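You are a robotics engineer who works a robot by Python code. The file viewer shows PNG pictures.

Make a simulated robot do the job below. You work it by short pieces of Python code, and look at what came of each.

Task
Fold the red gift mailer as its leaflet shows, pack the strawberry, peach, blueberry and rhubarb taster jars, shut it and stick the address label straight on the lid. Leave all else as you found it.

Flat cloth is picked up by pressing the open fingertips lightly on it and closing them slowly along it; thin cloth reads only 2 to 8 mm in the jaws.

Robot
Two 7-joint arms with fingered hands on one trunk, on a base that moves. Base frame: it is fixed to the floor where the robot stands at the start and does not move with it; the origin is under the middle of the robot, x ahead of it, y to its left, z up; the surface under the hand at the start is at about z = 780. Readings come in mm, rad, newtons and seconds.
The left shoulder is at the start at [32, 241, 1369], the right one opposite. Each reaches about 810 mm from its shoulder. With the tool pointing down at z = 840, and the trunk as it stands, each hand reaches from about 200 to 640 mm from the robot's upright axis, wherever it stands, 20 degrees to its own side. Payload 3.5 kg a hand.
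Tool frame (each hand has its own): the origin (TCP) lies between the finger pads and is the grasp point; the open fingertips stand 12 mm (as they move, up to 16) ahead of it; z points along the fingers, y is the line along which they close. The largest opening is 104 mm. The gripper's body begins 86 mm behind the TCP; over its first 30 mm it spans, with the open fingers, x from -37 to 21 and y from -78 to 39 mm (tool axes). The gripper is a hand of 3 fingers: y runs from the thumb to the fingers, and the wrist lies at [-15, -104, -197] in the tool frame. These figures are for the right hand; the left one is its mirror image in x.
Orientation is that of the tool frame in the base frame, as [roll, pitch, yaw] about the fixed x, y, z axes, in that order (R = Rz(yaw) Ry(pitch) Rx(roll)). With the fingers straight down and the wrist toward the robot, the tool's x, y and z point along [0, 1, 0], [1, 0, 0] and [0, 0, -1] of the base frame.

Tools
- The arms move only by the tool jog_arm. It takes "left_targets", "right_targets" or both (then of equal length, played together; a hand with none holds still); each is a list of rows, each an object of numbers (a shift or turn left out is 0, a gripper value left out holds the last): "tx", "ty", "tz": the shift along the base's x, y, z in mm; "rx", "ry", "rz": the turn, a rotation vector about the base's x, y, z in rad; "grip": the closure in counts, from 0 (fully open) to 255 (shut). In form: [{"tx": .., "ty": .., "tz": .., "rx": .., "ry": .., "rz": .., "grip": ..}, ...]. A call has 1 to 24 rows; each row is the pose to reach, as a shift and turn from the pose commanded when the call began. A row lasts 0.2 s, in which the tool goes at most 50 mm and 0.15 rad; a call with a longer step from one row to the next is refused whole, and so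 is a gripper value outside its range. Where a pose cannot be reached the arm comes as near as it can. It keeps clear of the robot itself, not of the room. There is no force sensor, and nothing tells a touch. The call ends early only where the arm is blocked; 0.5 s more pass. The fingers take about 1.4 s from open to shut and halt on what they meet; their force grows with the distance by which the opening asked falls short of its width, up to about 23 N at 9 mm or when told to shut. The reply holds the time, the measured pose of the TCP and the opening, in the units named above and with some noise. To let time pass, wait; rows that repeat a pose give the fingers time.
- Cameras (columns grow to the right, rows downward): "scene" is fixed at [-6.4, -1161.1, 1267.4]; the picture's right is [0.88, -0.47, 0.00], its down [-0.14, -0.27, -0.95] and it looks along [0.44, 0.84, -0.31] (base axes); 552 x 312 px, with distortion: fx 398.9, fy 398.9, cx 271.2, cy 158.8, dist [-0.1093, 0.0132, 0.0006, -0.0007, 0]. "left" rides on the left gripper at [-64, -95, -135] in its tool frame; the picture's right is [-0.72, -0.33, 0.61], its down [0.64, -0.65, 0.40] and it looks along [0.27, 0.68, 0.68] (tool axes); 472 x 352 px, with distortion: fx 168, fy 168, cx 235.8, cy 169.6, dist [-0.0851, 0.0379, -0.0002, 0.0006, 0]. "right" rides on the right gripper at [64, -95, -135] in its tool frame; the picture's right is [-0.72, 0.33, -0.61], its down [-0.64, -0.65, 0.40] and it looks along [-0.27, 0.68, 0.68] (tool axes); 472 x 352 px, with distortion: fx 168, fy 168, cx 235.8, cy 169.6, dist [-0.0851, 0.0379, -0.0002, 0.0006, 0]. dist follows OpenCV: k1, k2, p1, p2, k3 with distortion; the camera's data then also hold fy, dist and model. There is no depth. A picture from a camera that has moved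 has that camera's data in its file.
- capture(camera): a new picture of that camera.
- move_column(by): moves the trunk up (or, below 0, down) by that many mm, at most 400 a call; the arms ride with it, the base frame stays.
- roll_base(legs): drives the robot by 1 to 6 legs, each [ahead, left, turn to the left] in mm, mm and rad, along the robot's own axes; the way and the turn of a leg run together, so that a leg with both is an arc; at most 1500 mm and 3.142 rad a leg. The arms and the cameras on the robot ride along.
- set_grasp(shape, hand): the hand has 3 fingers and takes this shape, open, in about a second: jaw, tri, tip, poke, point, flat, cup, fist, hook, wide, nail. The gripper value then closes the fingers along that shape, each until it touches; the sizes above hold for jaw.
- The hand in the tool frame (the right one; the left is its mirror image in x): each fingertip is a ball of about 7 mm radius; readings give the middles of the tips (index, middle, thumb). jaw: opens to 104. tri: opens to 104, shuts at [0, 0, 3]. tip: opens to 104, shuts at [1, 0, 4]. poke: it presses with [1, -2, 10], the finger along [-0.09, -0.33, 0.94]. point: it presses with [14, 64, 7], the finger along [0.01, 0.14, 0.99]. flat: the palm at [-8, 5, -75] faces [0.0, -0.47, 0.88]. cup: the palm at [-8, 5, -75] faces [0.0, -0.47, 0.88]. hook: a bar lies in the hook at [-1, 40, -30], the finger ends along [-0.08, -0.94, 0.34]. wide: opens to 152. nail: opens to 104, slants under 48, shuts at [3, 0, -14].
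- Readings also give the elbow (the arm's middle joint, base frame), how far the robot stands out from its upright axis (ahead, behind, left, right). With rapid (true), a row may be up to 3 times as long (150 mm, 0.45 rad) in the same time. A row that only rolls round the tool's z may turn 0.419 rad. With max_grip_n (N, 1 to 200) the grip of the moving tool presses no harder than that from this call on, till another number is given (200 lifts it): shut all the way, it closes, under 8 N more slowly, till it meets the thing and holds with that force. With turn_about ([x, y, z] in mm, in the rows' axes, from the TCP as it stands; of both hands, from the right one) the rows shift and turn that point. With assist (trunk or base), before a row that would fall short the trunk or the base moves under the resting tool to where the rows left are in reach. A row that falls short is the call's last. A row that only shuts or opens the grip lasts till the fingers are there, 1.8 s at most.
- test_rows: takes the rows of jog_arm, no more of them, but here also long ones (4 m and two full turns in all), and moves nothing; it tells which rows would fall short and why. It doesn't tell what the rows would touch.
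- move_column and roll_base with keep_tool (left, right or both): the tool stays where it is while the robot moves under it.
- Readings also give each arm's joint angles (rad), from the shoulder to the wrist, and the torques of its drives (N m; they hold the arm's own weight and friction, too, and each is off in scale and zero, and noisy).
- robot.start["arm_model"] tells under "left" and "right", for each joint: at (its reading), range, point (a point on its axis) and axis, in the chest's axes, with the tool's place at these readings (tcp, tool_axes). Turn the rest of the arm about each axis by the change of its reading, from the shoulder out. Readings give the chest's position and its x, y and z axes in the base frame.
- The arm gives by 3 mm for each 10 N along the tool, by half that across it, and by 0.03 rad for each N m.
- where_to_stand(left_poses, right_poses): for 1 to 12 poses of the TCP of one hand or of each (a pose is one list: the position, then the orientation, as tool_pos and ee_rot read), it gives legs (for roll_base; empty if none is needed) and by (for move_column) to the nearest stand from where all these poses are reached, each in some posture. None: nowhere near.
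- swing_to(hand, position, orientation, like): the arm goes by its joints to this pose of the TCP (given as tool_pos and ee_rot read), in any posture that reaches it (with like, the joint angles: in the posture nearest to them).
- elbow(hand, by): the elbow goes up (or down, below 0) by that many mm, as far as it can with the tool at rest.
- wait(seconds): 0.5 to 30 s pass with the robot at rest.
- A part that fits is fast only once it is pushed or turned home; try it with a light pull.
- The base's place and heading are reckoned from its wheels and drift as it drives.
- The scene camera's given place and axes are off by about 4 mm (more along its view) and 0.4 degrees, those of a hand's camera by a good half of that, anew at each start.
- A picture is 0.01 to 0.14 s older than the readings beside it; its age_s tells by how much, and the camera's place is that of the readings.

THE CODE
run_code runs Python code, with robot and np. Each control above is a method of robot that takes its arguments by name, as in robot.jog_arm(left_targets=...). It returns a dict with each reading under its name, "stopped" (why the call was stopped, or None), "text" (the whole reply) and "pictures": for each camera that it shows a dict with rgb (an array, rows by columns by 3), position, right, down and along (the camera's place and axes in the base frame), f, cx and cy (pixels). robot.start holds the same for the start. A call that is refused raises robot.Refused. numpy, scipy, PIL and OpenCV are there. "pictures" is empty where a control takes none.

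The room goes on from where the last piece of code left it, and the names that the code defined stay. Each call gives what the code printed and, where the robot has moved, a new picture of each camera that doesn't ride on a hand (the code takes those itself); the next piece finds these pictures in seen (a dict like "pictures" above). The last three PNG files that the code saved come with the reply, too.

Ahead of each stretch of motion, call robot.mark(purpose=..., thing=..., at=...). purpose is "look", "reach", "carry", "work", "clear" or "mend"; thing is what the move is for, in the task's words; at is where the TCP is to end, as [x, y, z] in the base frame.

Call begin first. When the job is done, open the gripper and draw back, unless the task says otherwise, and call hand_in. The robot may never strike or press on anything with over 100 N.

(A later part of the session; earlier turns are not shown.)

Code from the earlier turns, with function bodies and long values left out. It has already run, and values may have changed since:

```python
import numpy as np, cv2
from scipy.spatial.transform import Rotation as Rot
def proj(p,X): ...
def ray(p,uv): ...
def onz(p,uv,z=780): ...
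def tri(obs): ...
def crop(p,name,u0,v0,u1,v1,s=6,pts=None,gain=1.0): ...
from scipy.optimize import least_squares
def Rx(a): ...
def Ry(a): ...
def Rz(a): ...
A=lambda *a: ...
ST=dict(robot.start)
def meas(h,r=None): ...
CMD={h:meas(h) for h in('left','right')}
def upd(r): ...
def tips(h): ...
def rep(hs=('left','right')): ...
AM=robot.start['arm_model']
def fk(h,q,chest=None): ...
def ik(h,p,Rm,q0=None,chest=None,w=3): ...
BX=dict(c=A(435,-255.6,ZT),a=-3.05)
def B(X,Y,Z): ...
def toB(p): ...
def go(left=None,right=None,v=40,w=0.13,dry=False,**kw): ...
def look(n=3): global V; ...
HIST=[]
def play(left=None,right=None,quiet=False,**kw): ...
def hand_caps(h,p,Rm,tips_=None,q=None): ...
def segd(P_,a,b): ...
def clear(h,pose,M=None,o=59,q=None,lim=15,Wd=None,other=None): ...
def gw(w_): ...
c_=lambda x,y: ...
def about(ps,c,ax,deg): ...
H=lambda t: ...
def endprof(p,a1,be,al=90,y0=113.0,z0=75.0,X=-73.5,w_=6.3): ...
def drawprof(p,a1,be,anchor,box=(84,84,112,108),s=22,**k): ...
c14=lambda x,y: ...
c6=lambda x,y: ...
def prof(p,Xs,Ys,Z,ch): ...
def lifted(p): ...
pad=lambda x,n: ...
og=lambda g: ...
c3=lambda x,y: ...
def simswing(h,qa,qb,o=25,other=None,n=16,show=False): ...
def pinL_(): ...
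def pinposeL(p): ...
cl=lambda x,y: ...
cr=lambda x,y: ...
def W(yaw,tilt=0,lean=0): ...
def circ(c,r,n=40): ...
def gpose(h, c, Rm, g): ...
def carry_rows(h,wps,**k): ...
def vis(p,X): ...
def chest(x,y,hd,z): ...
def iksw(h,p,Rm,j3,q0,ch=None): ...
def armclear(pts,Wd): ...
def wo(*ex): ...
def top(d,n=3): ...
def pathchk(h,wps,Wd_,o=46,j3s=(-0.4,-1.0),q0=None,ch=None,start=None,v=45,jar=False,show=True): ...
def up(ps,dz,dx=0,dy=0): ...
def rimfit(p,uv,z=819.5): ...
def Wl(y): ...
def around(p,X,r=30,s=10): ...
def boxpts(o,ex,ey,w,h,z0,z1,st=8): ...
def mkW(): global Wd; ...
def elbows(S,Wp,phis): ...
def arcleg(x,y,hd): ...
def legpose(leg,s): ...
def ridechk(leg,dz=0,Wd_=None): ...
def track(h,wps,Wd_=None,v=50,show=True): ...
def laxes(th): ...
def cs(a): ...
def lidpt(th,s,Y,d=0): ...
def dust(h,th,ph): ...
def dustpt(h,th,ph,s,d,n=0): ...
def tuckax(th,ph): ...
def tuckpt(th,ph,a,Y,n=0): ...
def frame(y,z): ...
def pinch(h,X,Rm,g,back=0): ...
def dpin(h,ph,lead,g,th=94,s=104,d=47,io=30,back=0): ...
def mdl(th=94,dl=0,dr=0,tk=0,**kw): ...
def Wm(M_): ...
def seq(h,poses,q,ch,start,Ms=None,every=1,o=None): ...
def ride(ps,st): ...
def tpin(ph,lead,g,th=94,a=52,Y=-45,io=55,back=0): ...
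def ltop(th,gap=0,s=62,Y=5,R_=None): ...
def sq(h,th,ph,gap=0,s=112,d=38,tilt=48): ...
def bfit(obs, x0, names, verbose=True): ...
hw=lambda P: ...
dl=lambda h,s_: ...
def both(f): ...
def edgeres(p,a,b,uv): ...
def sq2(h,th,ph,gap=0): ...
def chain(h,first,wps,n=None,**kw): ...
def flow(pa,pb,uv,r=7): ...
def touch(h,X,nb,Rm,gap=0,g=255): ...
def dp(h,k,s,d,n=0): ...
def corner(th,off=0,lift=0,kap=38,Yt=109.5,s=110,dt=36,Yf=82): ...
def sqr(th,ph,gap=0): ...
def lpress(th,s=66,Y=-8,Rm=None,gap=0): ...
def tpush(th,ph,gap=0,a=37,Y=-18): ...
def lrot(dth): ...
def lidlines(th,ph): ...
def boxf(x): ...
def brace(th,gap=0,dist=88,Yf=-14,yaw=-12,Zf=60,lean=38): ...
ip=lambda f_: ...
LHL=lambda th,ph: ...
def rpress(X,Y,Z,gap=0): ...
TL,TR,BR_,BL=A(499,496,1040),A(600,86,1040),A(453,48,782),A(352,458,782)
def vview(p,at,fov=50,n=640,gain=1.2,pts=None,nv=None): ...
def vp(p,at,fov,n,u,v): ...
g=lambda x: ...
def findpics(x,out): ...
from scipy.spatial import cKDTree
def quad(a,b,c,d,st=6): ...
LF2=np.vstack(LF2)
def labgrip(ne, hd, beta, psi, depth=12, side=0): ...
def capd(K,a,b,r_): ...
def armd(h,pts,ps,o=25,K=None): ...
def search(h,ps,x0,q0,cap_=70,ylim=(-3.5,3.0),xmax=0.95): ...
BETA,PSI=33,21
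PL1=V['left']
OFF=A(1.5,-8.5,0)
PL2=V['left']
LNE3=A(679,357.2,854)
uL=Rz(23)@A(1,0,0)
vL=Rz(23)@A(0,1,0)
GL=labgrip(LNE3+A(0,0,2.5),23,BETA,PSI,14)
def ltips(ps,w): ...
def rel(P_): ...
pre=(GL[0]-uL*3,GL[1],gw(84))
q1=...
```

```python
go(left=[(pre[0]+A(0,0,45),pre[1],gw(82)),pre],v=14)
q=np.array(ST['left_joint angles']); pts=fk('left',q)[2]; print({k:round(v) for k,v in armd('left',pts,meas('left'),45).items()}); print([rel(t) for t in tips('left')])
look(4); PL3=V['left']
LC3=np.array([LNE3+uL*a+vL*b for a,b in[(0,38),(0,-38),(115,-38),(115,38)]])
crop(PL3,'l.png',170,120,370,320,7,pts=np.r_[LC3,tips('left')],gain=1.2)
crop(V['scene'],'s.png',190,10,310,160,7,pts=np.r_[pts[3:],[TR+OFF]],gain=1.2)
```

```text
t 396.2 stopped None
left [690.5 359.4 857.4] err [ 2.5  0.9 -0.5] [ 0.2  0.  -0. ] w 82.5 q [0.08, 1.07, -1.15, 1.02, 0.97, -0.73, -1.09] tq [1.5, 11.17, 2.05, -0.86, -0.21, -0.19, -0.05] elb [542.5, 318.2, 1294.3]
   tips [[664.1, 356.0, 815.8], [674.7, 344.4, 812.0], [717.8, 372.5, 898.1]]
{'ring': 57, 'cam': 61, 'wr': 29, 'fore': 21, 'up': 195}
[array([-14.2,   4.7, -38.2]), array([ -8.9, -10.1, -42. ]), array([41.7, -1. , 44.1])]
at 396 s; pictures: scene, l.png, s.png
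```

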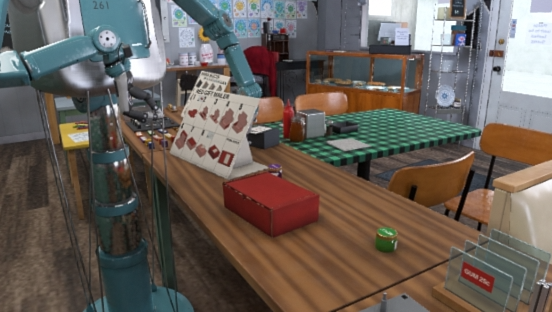

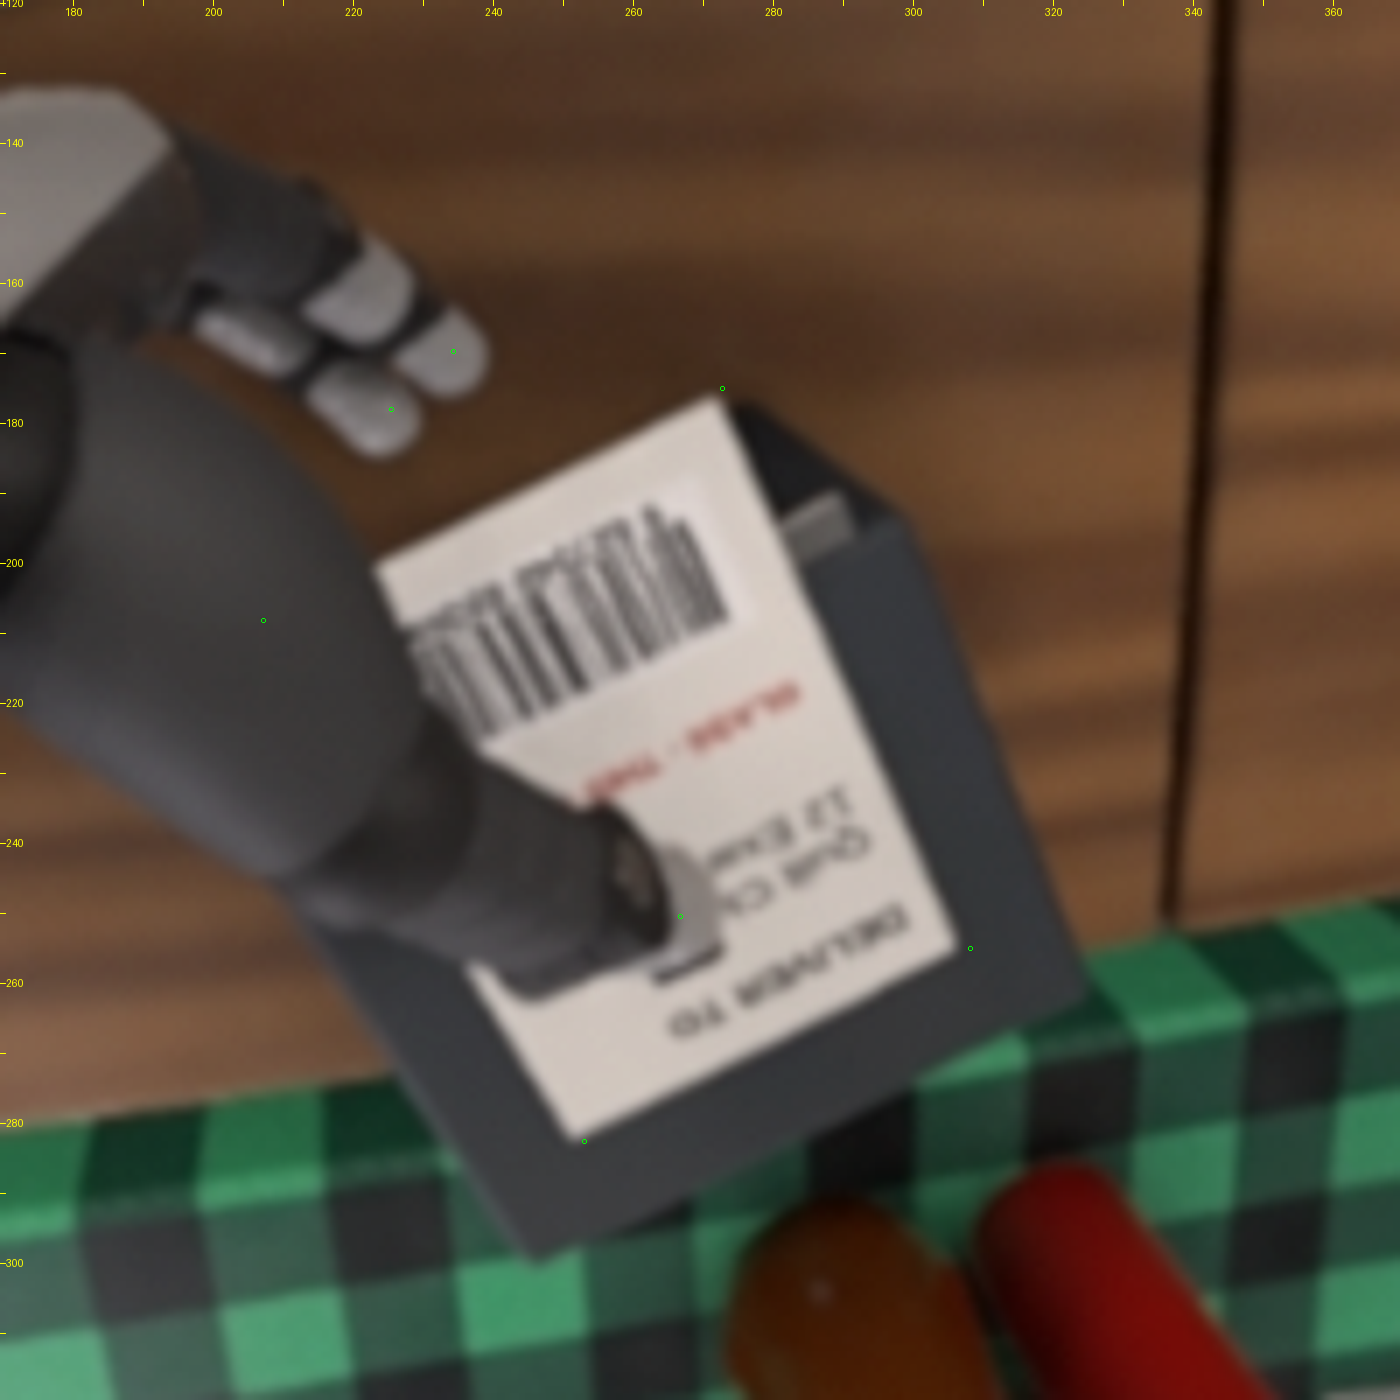

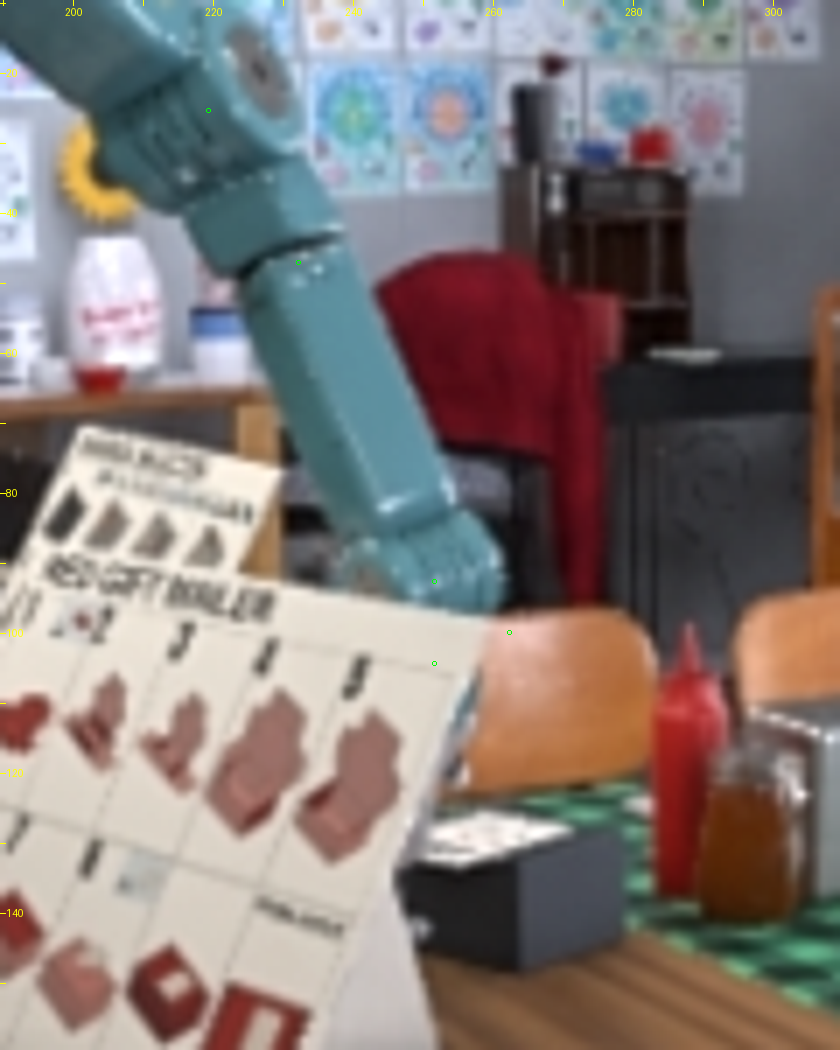

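```python
obs={'NL':[(PL1,(234.3,153.5)),(PL2,(258,163.6)),(PL3,(272,175.5))],'FL':[(PL1,(251.6,190.8)),(PL2,(286.3,226.2)),(PL3,(306.5,255))],'FR':[(PL1,(226.8,202.5)),(PL3,(251.2,282.7))]}
loc={'NL':(0,.5),'FL':(1,.5),'FR':(1,-.5)}
def f(x):
    c=x[:3]; u=Rz(x[3])@A(1,0,0); v=Rz(x[3])@A(0,1,0)
    return np.concatenate([proj(p,(c+u*loc[k][0]*x[4]+v*loc[k][1]*x[5])[None])[0]-uv for k in obs for p,uv in obs[k]])
s=least_squares(f,[679,357,854,23,115,76]); print(s.x.round(1),s.fun.round(1))
s2=least_squares(lambda x:f(np.r_[x,115,76]),[679,357,854,23]); print(s2.x.round(1),s2.fun.round(1))
print(CMD['left'][0],meas('left')[0])
```

```text
[678.7 355.8 854.9  22.7 114.   76.5] [ 0.8  1.1 -0.6  0.1 -0.  -0.4  0.1 -0.1 -0.3  0.1  0.4  0.1  0.6 -0.4 -0.3  0. ]
[678.4 356.1 854.2  22.5] [ 0.9  1.  -0.6 -0.1 -0.1 -0.7  0.1  0.1 -0.4  0.4  0.2  0.4  0.8 -0.4  0.  -0.1]
[688.  358.5 857.9] [690.5 359.4 857.4]
at 396 s; pictures: none, as the robot has not moved
```

```python
LNE3=A(678.5,356,854.3); LC3=np.array([LNE3+uL*a+vL*b for a,b in[(0,38),(0,-38),(115,-38),(115,38)]])
c0=CMD['left']
play([(c0[0]+uL*1.5,c0[1],255),(c0[0]+uL*1.5,c0[1],255)])
print([rel(t) for t in tips('left')],np.round(ST['left_fingertips'],1))
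look(4); PL4=V['left']
crop(PL4,'l.png',170,120,370,320,7,pts=np.r_[LC3,tips('left')],gain=1.2)
crop(V['scene'],'s.png',230,105,290,155,14,gain=1.1)
```

```text
t 397.8 stopped None
left [690.5 359.5 857.5] err [ 1.1  0.4 -0.4] [0.1 0.2 0. ] w 41.0 q [0.08, 1.07, -1.15, 1.03, 0.97, -0.73, -1.09] tq [2.5, 10.79, 1.97, -1.37, -0.13, -0.21, -0.11] elb [542.5, 318.2, 1294.3]
   tips [[675.8, 361.5, 834.7], [686.9, 349.1, 831.5], [706.6, 367.5, 879.6]]
[array([ -0.4,   6.1, -19.6]), array([  5.1,  -9.6, -22.8]), array([30.3, -0.4, 25.3])] [[ -6.4  26.1   4.4]
 [ 10.6  25.8   4.6]
 [  0.  -28.3   3.1]]
at 399 s; pictures: scene, l.png, s.png
```

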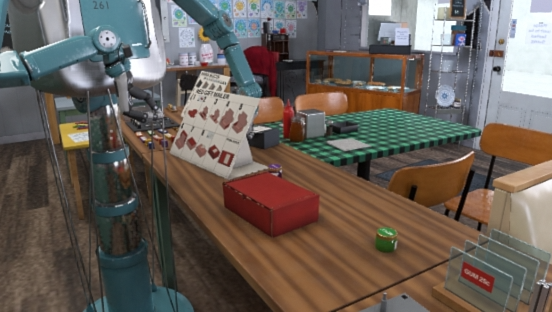

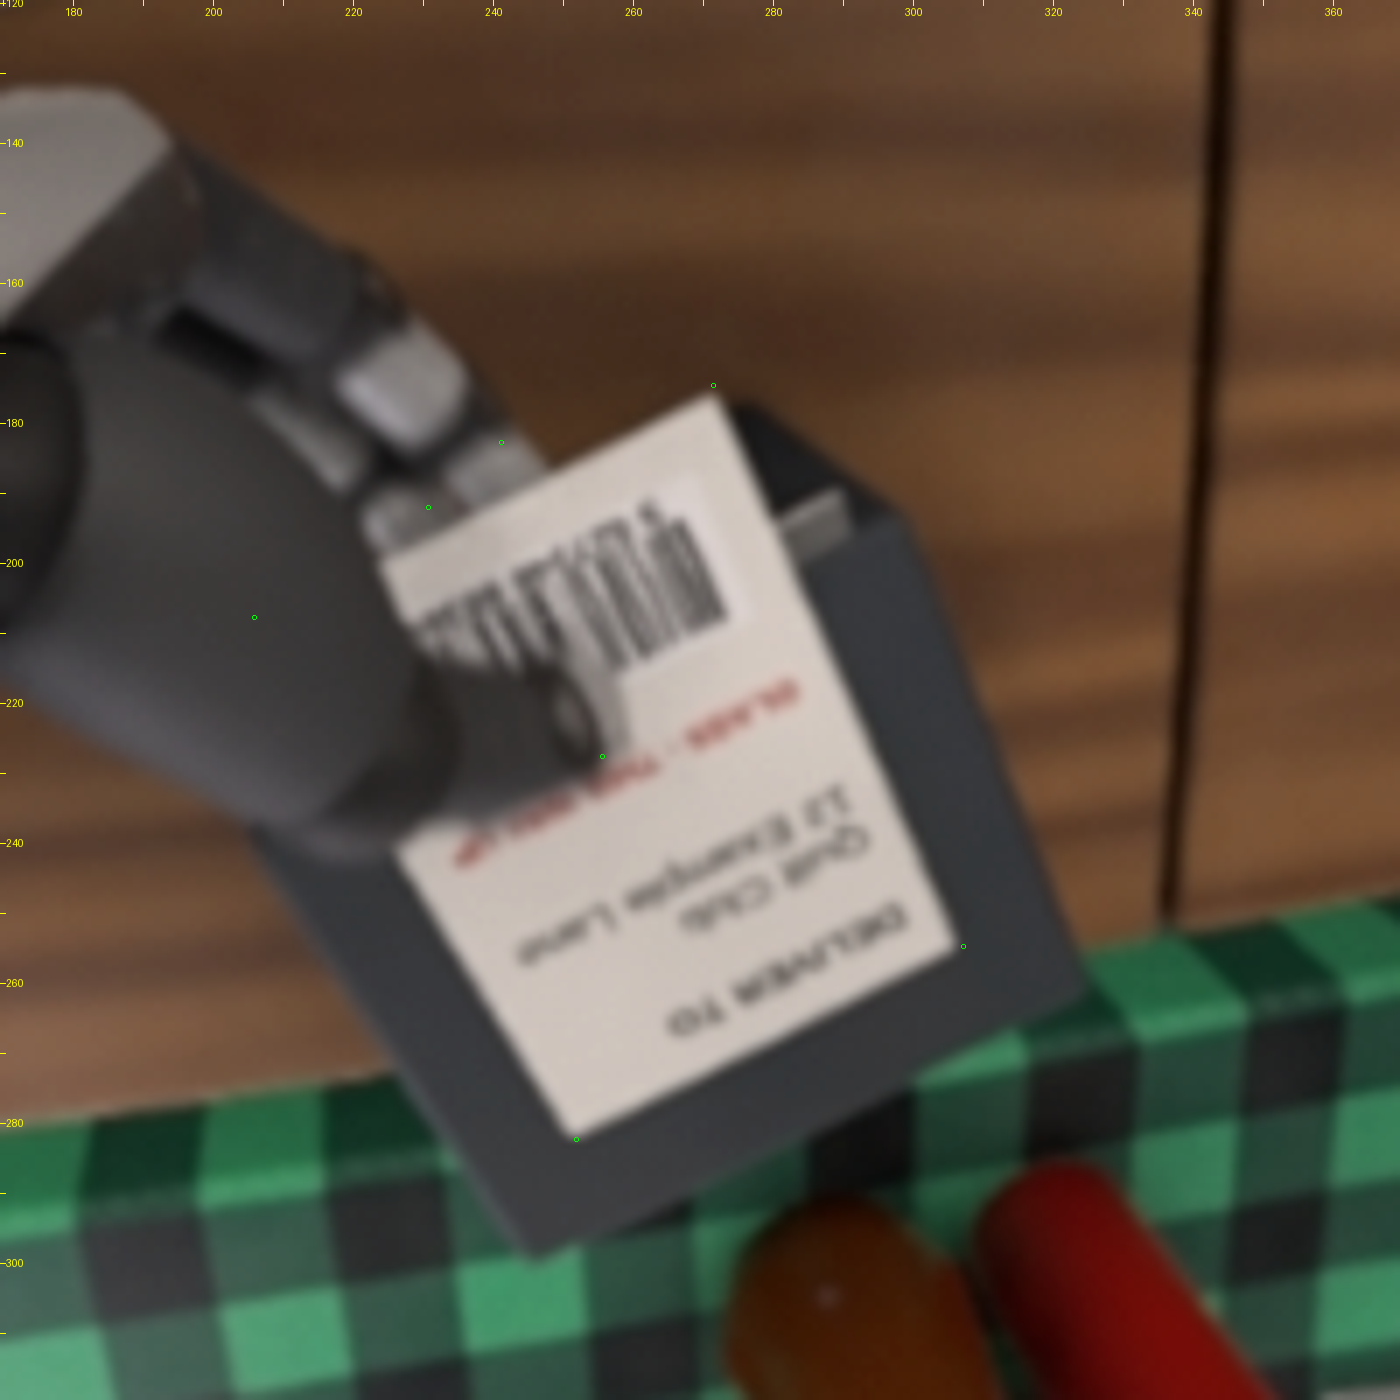

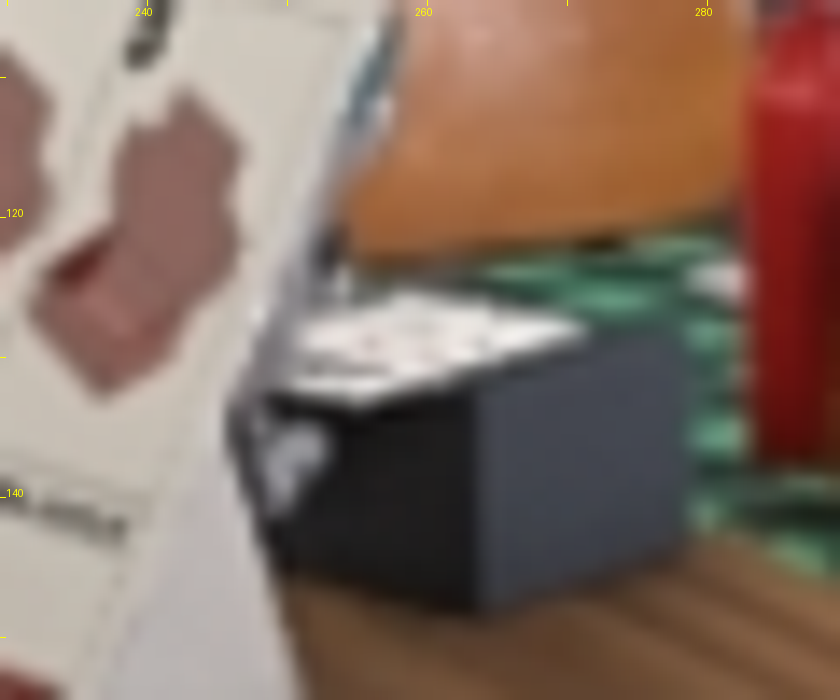

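```python
r=robot.wait(seconds=0.5); upd(r); rep(['left'])
print([rel(t) for t in tips('left')],np.round(ST['left_fingertips'],1))
look(4); PL4=V['left']
crop(PL4,'l.png',170,120,370,320,7,pts=np.r_[LC3,tips('left')],gain=1.2)
crop(V['scene'],'s.png',230,105,290,155,14,gain=1.1)
```

```text
t 399.6 stopped None
left [690.7 359.6 857.6] err [ 1.3  0.5 -0.3] [0.1 0.1 0.1] w 0.1 q [0.08, 1.07, -1.15, 1.02, 0.97, -0.73, -1.09] tq [2.3, 10.58, 1.98, -1.14, -0.13, -0.22, -0.07] elb [542.5, 318.2, 1294.3]
   tips [[684.3, 365.3, 849.5], [698.5, 354.0, 850.3], [697.7, 363.7, 863.5]]
[array([ 8.9,  6.3, -4.8]), array([17.6, -9.7, -4. ]), array([20.7, -0.4,  9.2])] [[-6.7  8.8  4. ]
 [10.6  3.4  4.6]
 [ 0.3 -9.3  3.7]]
at 400 s; pictures: scene, l.png, s.png
```

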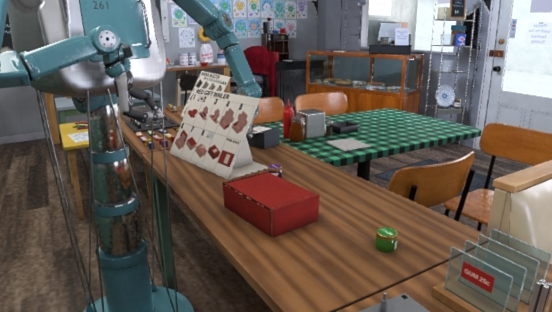

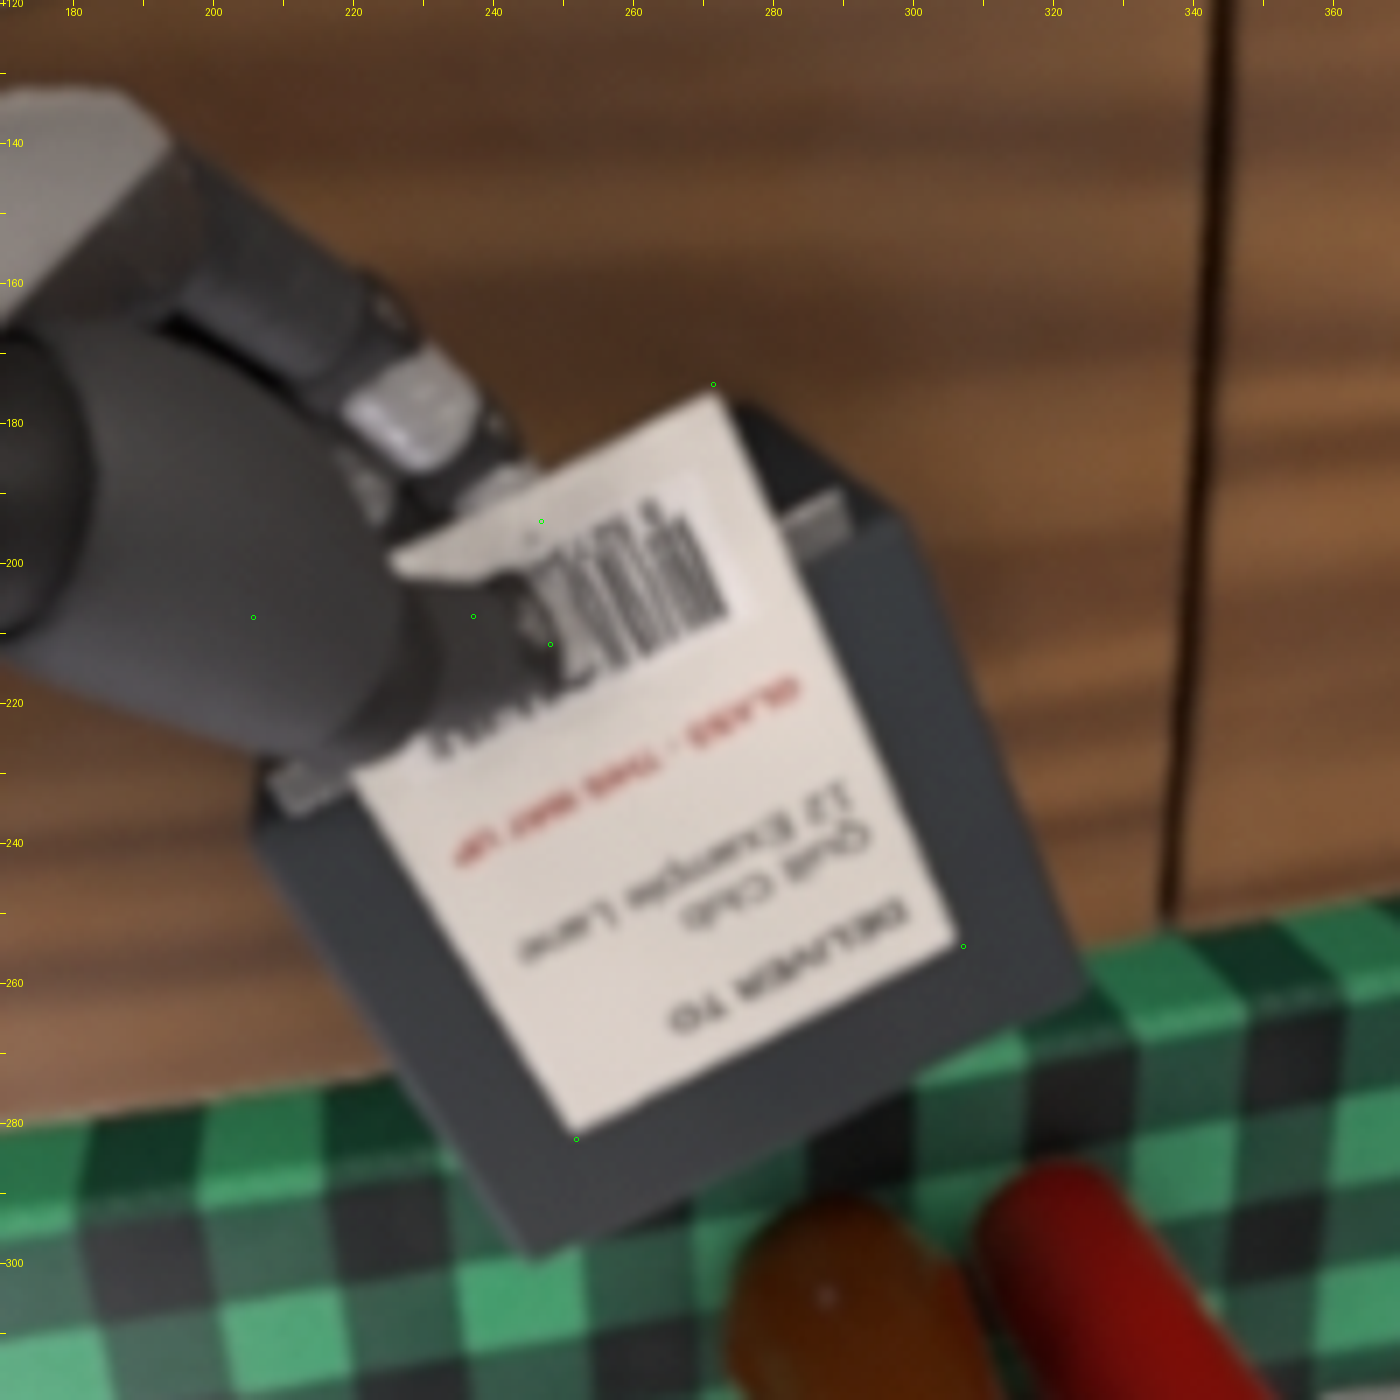

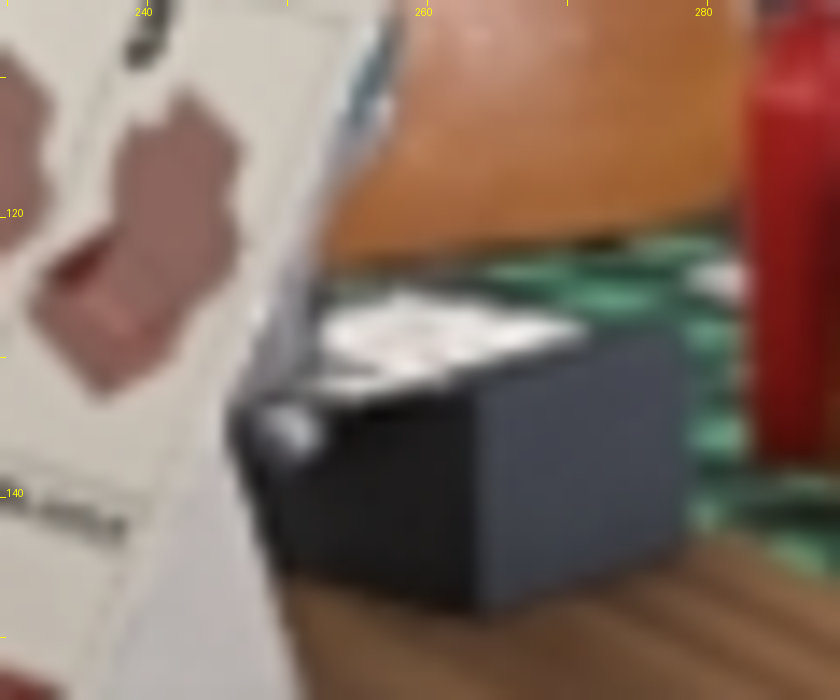

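```python
c0=(CMD['left'][0],CMD['left'][1],255)
robot.mark(purpose='carry',thing='address label',at=B(-40,-20,110).round().tolist())
play([up(c0,d) for d in (4,10,18,28,40,54,70)])
print(np.round(ST['left_fingertips'],1))
look(4); PL5=V['left']
crop(PL5,'l.png',170,120,370,320,7,pts=np.r_[LC3,tips('left')],gain=1.2)
crop(V['scene'],'s.png',230,95,290,155,14,gain=1.1)
```

```text
t 401.6 stopped None
left [690.1 358.1 927.7] err [ 0.7 -1.  -0.2] [-0.2 -0.2 -0.1] w 0.1 q [0.02, 1.33, -1.13, 1.41, 0.94, -0.8, -0.92] tq [2.31, 10.96, 2.14, -1.14, -0.02, -0.34, -0.13] elb [566.0, 339.5, 1368.7]
   tips [[685.6, 363.2, 921.4], [697.9, 351.6, 921.4], [691.6, 360.9, 931.2]]
[[-5.5  6.4  3.8]
 [11.   2.8  3.6]
 [-1.8 -4.3  0.9]]
at 402 s; pictures: scene, l.png, s.png
```

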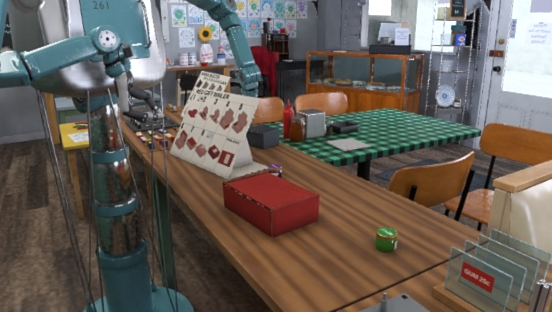

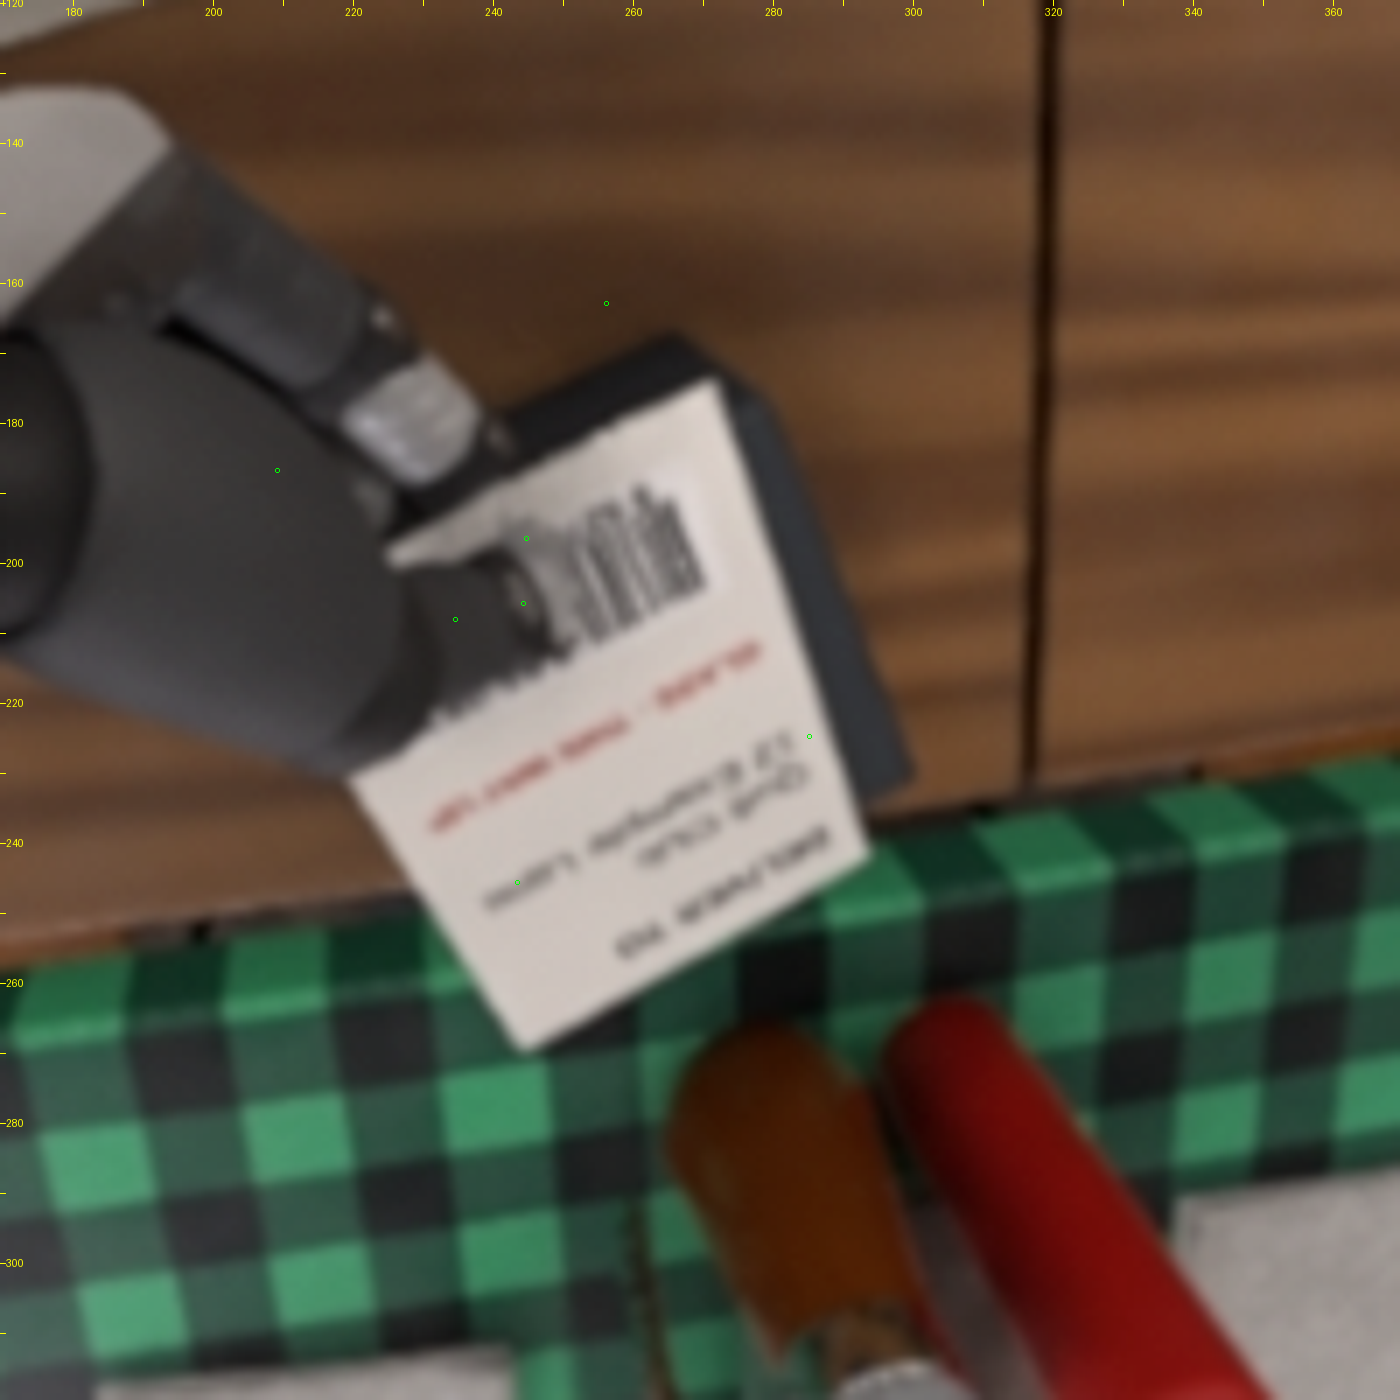

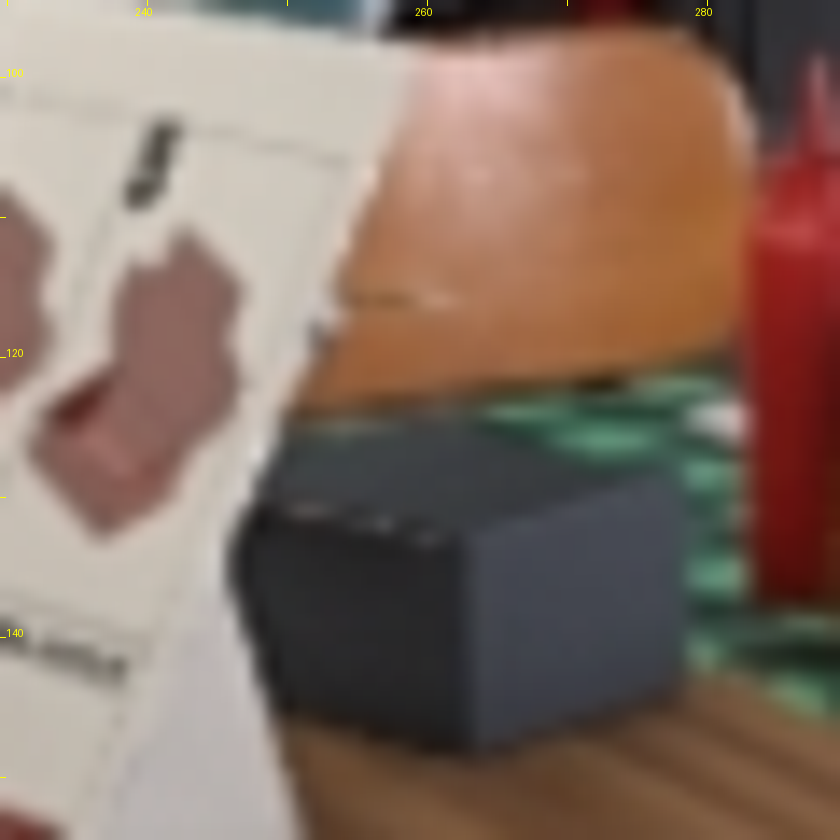

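```python
from scipy.ndimage import map_coordinates, gaussian_filter
LW,LL=76.2,114.3
def labcorn(T):  # T=(near edge middle, R): x along the label, y to its left
    return np.array([T[0]+T[1]@A(a,b*LW/2,0) for a,b in[(0,1),(0,-1),(LL,-1),(LL,1)]])
def edgepts(p,a,b,fr,rad=4,chan=None):
    # sub-pixel points of the bright label's edge near the projected line a-b (label lies to the left of a->b when seen from above)
    im=p['rgb'].astype(float); g=im[...,1:].mean(-1) if chan is None else chan(im); out=[]
    for t in fr:
        q=proj(p,np.array([a+(b-a)*t,a+(b-a)*(t+.01)])); d=q[1]-q[0]; d/=np.linalg.norm(d); n=A(-d[1],d[0],0)[:2]
        s=np.arange(-rad,rad+.01,.25); prof=np.mean([map_coordinates(g,[q[0,1]+s*n[1]+k*d[1],q[0,0]+s*n[0]+k*d[0]],order=1) for k in(-1,0,1)],0)
        gr=np.abs(np.gradient(gaussian_filter(prof,2))); i=gr.argmax()
        if 3<i<len(s)-4 and gr[i]>1.5:
            w_=np.clip(gr-0.5*gr[i],0,None)*(np.abs(s-s[i])<2); out.append(q[0]+n*(w_@s)/w_.sum())
    return np.array(out)
def lineres(p,a,b,uv):
    n=np.cross(a-p['position'],b-p['position']); n/=np.linalg.norm(n); return ray(p,uv)@n*p['f']
def labfit(T0,views,it=3,show=True):
    # views: list of (picture, {edge index: (from,to)}) ; edges: 0 near, 1 right, 2 far, 3 left
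    mk=lambda x:(T0[0]+x[:3],T0[1]@Rot.from_rotvec(np.radians(x[3:])).as_matrix()); x=np.zeros(6)
    for k in range(it):
        C=labcorn(mk(x)); D=[(p,e,edgepts(p,C[e],C[(e+1)%4],np.linspace(*rg,14))) for p,E in views for e,rg in E.items()]; D=[d for d in D if len(d[2])]
        def f(x):
            C=labcorn(mk(x)); return np.concatenate([lineres(p,C[e],C[(e+1)%4],uv) for p,e,uv in D]+[0.01*x])
        s=least_squares(f,x,loss='soft_l1',f_scale=0.4); x=s.x
    if show: print('rms',np.sqrt(np.mean(s.fun**2)).round(2),[(e,len(uv)) for p,e,uv in D],'sd',(np.sqrt(np.diag(np.linalg.inv(s.jac.T@s.jac)))*0.3).round(1))
    return mk(x)
ypr=lambda Rm:Rot.from_matrix(Rm).as_euler('ZYX',degrees=True).round(1)
def f(x):
    T=(x[:3],Rz(x[3])@Ry(x[4])@Rx(x[5])); C=labcorn(T)
    return np.r_[(proj(PL5,C[[0,2,3]])-np.array([(271.5,173),(244.2,270),(294,241.3)])).ravel(),lineres(PL5,C[0],C[1],np.array([(225,198.)])),lineres(PL5,C[1],C[2],np.array([(219,230.5)]))]
s=least_squares(f,[678,355,927,23,10,0]); print(s.x.round(1),s.fun.round(1)); x=s.x
EH={0:(0.03,0.6),1:(0.33,0.97),2:(0.05,0.95),3:(0.03,0.97)}
T5=labfit((x[:3],Rz(x[3])@Ry(x[4])@Rx(x[5])),[(PL5,EH)]); print(T5[0].round(1),ypr(T5[1]))
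p_,R_=meas('left'); LH_=(R_.T@(T5[0]-p_),R_.T@T5[1]); print(LH_[0].round(1)); print([(T5[1].T@(t-T5[0])).round(1) for t in tips('left')])
T3=labfit((LNE3,Rz(23)),[(PL3,{0:(0.03,0.7),1:(0.65,0.97),2:(0.05,0.95),3:(0.03,0.97)})]); print('on the block',T3[0].round(1),ypr(T3[1]))
```

```text
[675.5 356.6 928.9  20.1  12.2  -6.8] [ 0.1  0.1  0.2 -0.  -0.1 -0.  -0.2 -0.1]
rms 0.11 [(0, 14), (1, 14), (2, 14), (3, 14)] sd [0.2 0.2 0.5 0.4 0.2 0.2]
[675.6 356.4 927.6] [20.  11.5 -6.2]
[-8.   7.7 -9.5]
[array([12.7,  3.3, -3.4]), array([ 20.1, -11.8,  -3.5]), array([15.6, -2. ,  6.6])]
rms 0.05 [(0, 14), (1, 14), (2, 14), (3, 14)] sd [0.2 0.4 0.9 0.4 0.3 0.2]
on the block [679.8 356.2 853.9] [22.7  0.3 -0.2]
at 402 s; pictures: none, as the robot has not moved
```

```python
ZL=76.5   # top of the lid in the box frame
def labT(slope,gap,dX=0,dY=0,dyaw=0,roll=0,cX=3.0,cY=-20.0):
    # label pose whose far edge is gap above the place where it will lie
    Rm=Rz(BX['a']+dyaw)@Ry(slope)@Rx(roll); far=B(cX+LL/2+dX,cY+dY,ZL+gap)
    return (far-Rm@A(LL,0,0),Rm)
def handfor(T,g=255):
    Rm=T[1]@LH_[1].T; return (T[0]-Rm@LH_[0],Rm,g)
W0=Wm(mdl(0,90,90,90)); 
for sl in (8,10,12,14):
    ps=handfor(labT(sl,0)); print(sl,toB(ps[0]).round(1),'heading',np.degrees(np.arctan2(ps[1][1,2],ps[1][0,2])).round(),'tilt',np.degrees(-np.arcsin(ps[1][2,2])).round(),top(clear('left',ps,None,o=6,Wd=W0,lim=25),3),top(clear('left',ps,None,o=11,Wd=W0,lim=25),3))
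PLc=handfor(labT(12,0))
def Rh(hd,tilt,roll=0):
    Rl=Rz(hd)@Ry(tilt)@Rx(roll); z=Rl[:,0]; y=-Rl[:,2]; return np.c_[np.cross(y,z),y,z]
def rp(Rm,X=48,Y=-20,Z=ZL+2.5,gap=0): return touch('right',A(X,Y,Z),A(0,0,-1),Rm,gap)
def hh(pl,pr,ql=None,qr=None):
    CL=hand_caps('left',pl[0],pl[1],8,ql); CR=hand_caps('right',pr[0],pr[1],6,qr); t=np.linspace(0,1,8)[:,None]
    return min((round(segd(a+(b-a)*t,c,d)-r1-r2),n,m) for n,a,b,r1 in CL for m,c,d,r2 in CR)
for hd in (70,90,110,130):
    for tilt in (35,45,55):
        pr=rp(Rh(hd,tilt)); print(hd,tilt,hh(PLc,pr),top(clear('right',pr,None,o=6,Wd=W0,lim=25),3))
```

```text
8 [-38.9 -23.7  93. ] heading 37.0 tilt 25.0 {'midprox/F': -7, 'mid/F': -6, 'mid/lid': -5} {'midprox/F': -10, 'mid/F': -9, 'mid/lid': -9}
10 [-38.3 -23.7  96.4] heading 37.0 tilt 26.0 {'midprox/F': -2, 'mid/F': -1, 'mid/lid': -1} {'mid/lid': -5, 'midprox/F': -5, 'midtip/lid': -4}
12 [-37.5 -23.7  99.8] heading 38.0 tilt 28.0 {'midprox/F': 2, 'mid/lid': 3, 'midtip/lid': 4} {'mid/lid': -1, 'midtip/lid': 0, 'mid/tuck': 0}
14 [-36.7 -23.7 103.2] heading 38.0 tilt 30.0 {'mid/lid': 7, 'midprox/F': 7, 'midtip/lid': 8} {'mid/lid': 3, 'midtip/lid': 4, 'midprox/F': 4}
70 35 (27, 'thumbbase', 'palm') {'mid/lid': -2, 'midtip/lid': -1, 'idxtip/lid': 2}
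70 45 (27, 'thumbbase', 'palm') {'mid/lid': 2, 'idxtip/lid': 3, 'midtip/lid': 3}
70 55 (27, 'thumbbase', 'palm') {'idxtip/lid': 3, 'midtip/lid': 4, 'mid/lid': 6}
90 35 (55, 'midtip', 'mid') {'mid/lid': -2, 'midtip/lid': -1, 'idxtip/lid': 2}
90 45 (54, 'midtip', 'mid') {'midtip/lid': 2, 'mid/lid': 2, 'idxtip/lid': 3}
90 55 (52, 'thumbbase', 'palm') {'idxtip/lid': 3, 'midtip/lid': 3, 'mid/lid': 6}
110 35 (57, 'thumbtip', 'midtip') {'mid/lid': -1, 'midtip/lid': 0, 'midprox/lid': 1}
110 45 (57, 'thumbtip', 'midtip') {'mid/lid': 2, 'idxtip/lid': 3, 'midtip/lid': 3}
110 55 (57, 'thumbtip', 'midtip') {'idxtip/lid': 3, 'midtip/lid': 4, 'mid/lid': 6}
130 35 (60, 'thumbtip', 'midtip') {'mid/lid': -1, 'midtip/lid': 0, 'idxtip/lid': 2}
130 45 (60, 'thumbtip', 'midtip') {'midtip/lid': 2, 'idxtip/lid': 3, 'mid/lid': 3}
130 55 (60, 'thumbtip', 'midtip') {'idxtip/lid': 3, 'midtip/lid': 3, 'mid/lid': 6}
at 402 s; pictures: none, as the robot has not moved
```

```python
PLc=handfor(labT(14,0)); 
ql=np.array(ST['left_joint angles']); qr=np.array(ST['right_joint angles']); print(ql,qr)
def both_search(pl,pr,x0,ql0,qr0):
    ll,lu=np.array(AM['left']['range']).T; rl,ru=np.array(AM['right']['range']).T
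    def f(x):
        ch=chest(*x[14:]*[100,100,57,100]); a,b,pts=fk('left',x[:7],ch); c,d,pt2=fk('right',x[7:14],ch)
        return np.r_[a-pl[0],300*Rot.from_matrix(b@pl[1].T).as_rotvec(),c-pr[0],300*Rot.from_matrix(d@pr[1].T).as_rotvec(),x[:7]-ql0,x[7:14]-qr0,0.2*(x[14:]-x0)]
    l=np.r_[ll+.25,rl+.25,-1,-6,-1.6,12.0]; u=np.r_[lu-.25,ru-.25,0.8,3,1.6,15]
    s=least_squares(f,np.clip(np.r_[ql0,qr0,x0],l+1e-3,u-1e-3),bounds=(l,u)); x=s.x; ch=chest(*x[14:]*[100,100,57,100])
    return x,np.linalg.norm(s.fun[:12]),fk('left',x[:7],ch)[2],fk('right',x[7:14],ch)[2]
for hd,tilt in[(75,50),(85,50),(95,50)]:
    pr=rp(Rh(hd,tilt))
    x,e,p1,p2=both_search(PLc,pr,np.array([0.4,-4,0.2,13.5]),np.array([0.4,0.5,-1.0,1.4,1.5,-0.6,-0.5]),np.array([0.5,0.6,-1.0,1.6,-2.4,0.9,0.2]))
    print(hd,tilt,round(e,1),x[:7].round(2).tolist(),x[7:14].round(2).tolist(),(x[14:]*[100,100,57,100]).round().tolist(),p1[3].round(),p1[5].round(),p2[3].round(),p2[5].round())
```

```text
[ 0.   1.3 -1.1  1.4  0.9 -0.8 -0.9] [ 0.3  0.5 -1.1  2.2 -2.7  1.5  0.2]
75 50 0.0 [1.04, -0.15, -1.97, 1.35, 0.87, -1.65, -1.08] [0.81, 0.11, -1.29, 1.3, -2.37, 1.44, -0.1] [80.0, -345.0, 6.0, 1347.0] [ 337. -147. 1177.] [ 352. -402. 1062.] [ 359. -563. 1134.] [ 475. -312. 1091.]
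85 50 0.0 [1.06, -0.15, -1.99, 1.38, 0.84, -1.64, -1.14] [0.83, 0.16, -1.29, 1.32, -2.34, 1.43, -0.2] [80.0, -371.0, 12.0, 1344.0] [ 320. -148. 1177.] [ 352. -402. 1062.] [ 385. -575. 1135.] [ 483. -316. 1091.]
95 50 0.0 [1.08, -0.15, -1.99, 1.41, 0.82, -1.62, -1.2] [0.86, 0.21, -1.28, 1.34, -2.3, 1.43, -0.31] [80.0, -395.0, 17.0, 1339.0] [ 303. -150. 1176.] [ 352. -402. 1062.] [ 410. -583. 1135.] [ 491. -319. 1091.]
at 402 s; pictures: none, as the robot has not moved
```

```python
print('table leg',onz(HIST[-6][1]['right'],(171,88),0).round() if False else '')
for i in range(len(HIST)-1,0,-1):
    if abs(HIST[i][0]-391)<0.6: print(i,'leg foot',onz(HIST[i][1]['right'],(170,88),0).round()); break
RP=Rh(85,50); PRc=rp(RP)
def tolocal(ps,st,dz=0):
    # pose that, held at the present stand, becomes ps at the stand st
    x0,y0,h0=ST['robot x, y, heading']; Rr=Rz(np.degrees(h0)-st[2])
    return (A(x0,y0,dz)+Rr@(ps[0]-A(st[0],st[1],0)),Rr@ps[1])+tuple(ps[2:])
for st in[(60,-380,12,1320),(40,-430,22,1300),(40,-470,32,1290),(40,-500,40,1280)]:
    ch=chest(*st); a,e1,p1=ik('left',PLc[0],PLc[1],np.array([0.6,0.3,-1.2,1.4,1.0,-1.2,-0.9]),ch); b,e2,p2=ik('right',PRc[0],PRc[1],np.array([0.7,0.4,-1.1,1.5,-2.4,1.2,0.]),ch)
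    print(st,round(e1),a.round(2).tolist(),p1[3].round(),round(e2),b.round(2).tolist(),p2[3].round())
```

```text
table leg 
127 leg foot [ 355. -633.    0.]
(60, -380, 12, 1320) 0 [0.99, -0.08, -1.78, 1.43, 0.69, -1.77, -1.28] [ 293. -138. 1135.] 0 [0.88, 0.14, -1.24, 1.31, -2.32, 1.49, -0.22] [ 378. -574. 1119.]
(40, -430, 22, 1300) 0 [1.07, -0.11, -1.78, 1.42, 0.7, -1.72, -1.45] [ 246. -153. 1133.] 0 [0.91, 0.21, -1.17, 1.34, -2.3, 1.53, -0.12] [ 403. -584. 1107.]
(40, -470, 32, 1290) 0 [1.11, -0.17, -1.8, 1.38, 0.7, -1.67, -1.59] [ 207. -173. 1134.] 0 [0.89, 0.33, -1.11, 1.45, -2.29, 1.56, 0.01] [ 438. -592. 1097.]
(40, -500, 40, 1280) 0 [1.15, -0.23, -1.81, 1.33, 0.7, -1.61, -1.71] [ 177. -195. 1133.] 0 [0.87, 0.44, -1.05, 1.54, -2.27, 1.59, 0.1] [ 465. -595. 1089.]
at 402 s; pictures: none, as the robot has not moved
```

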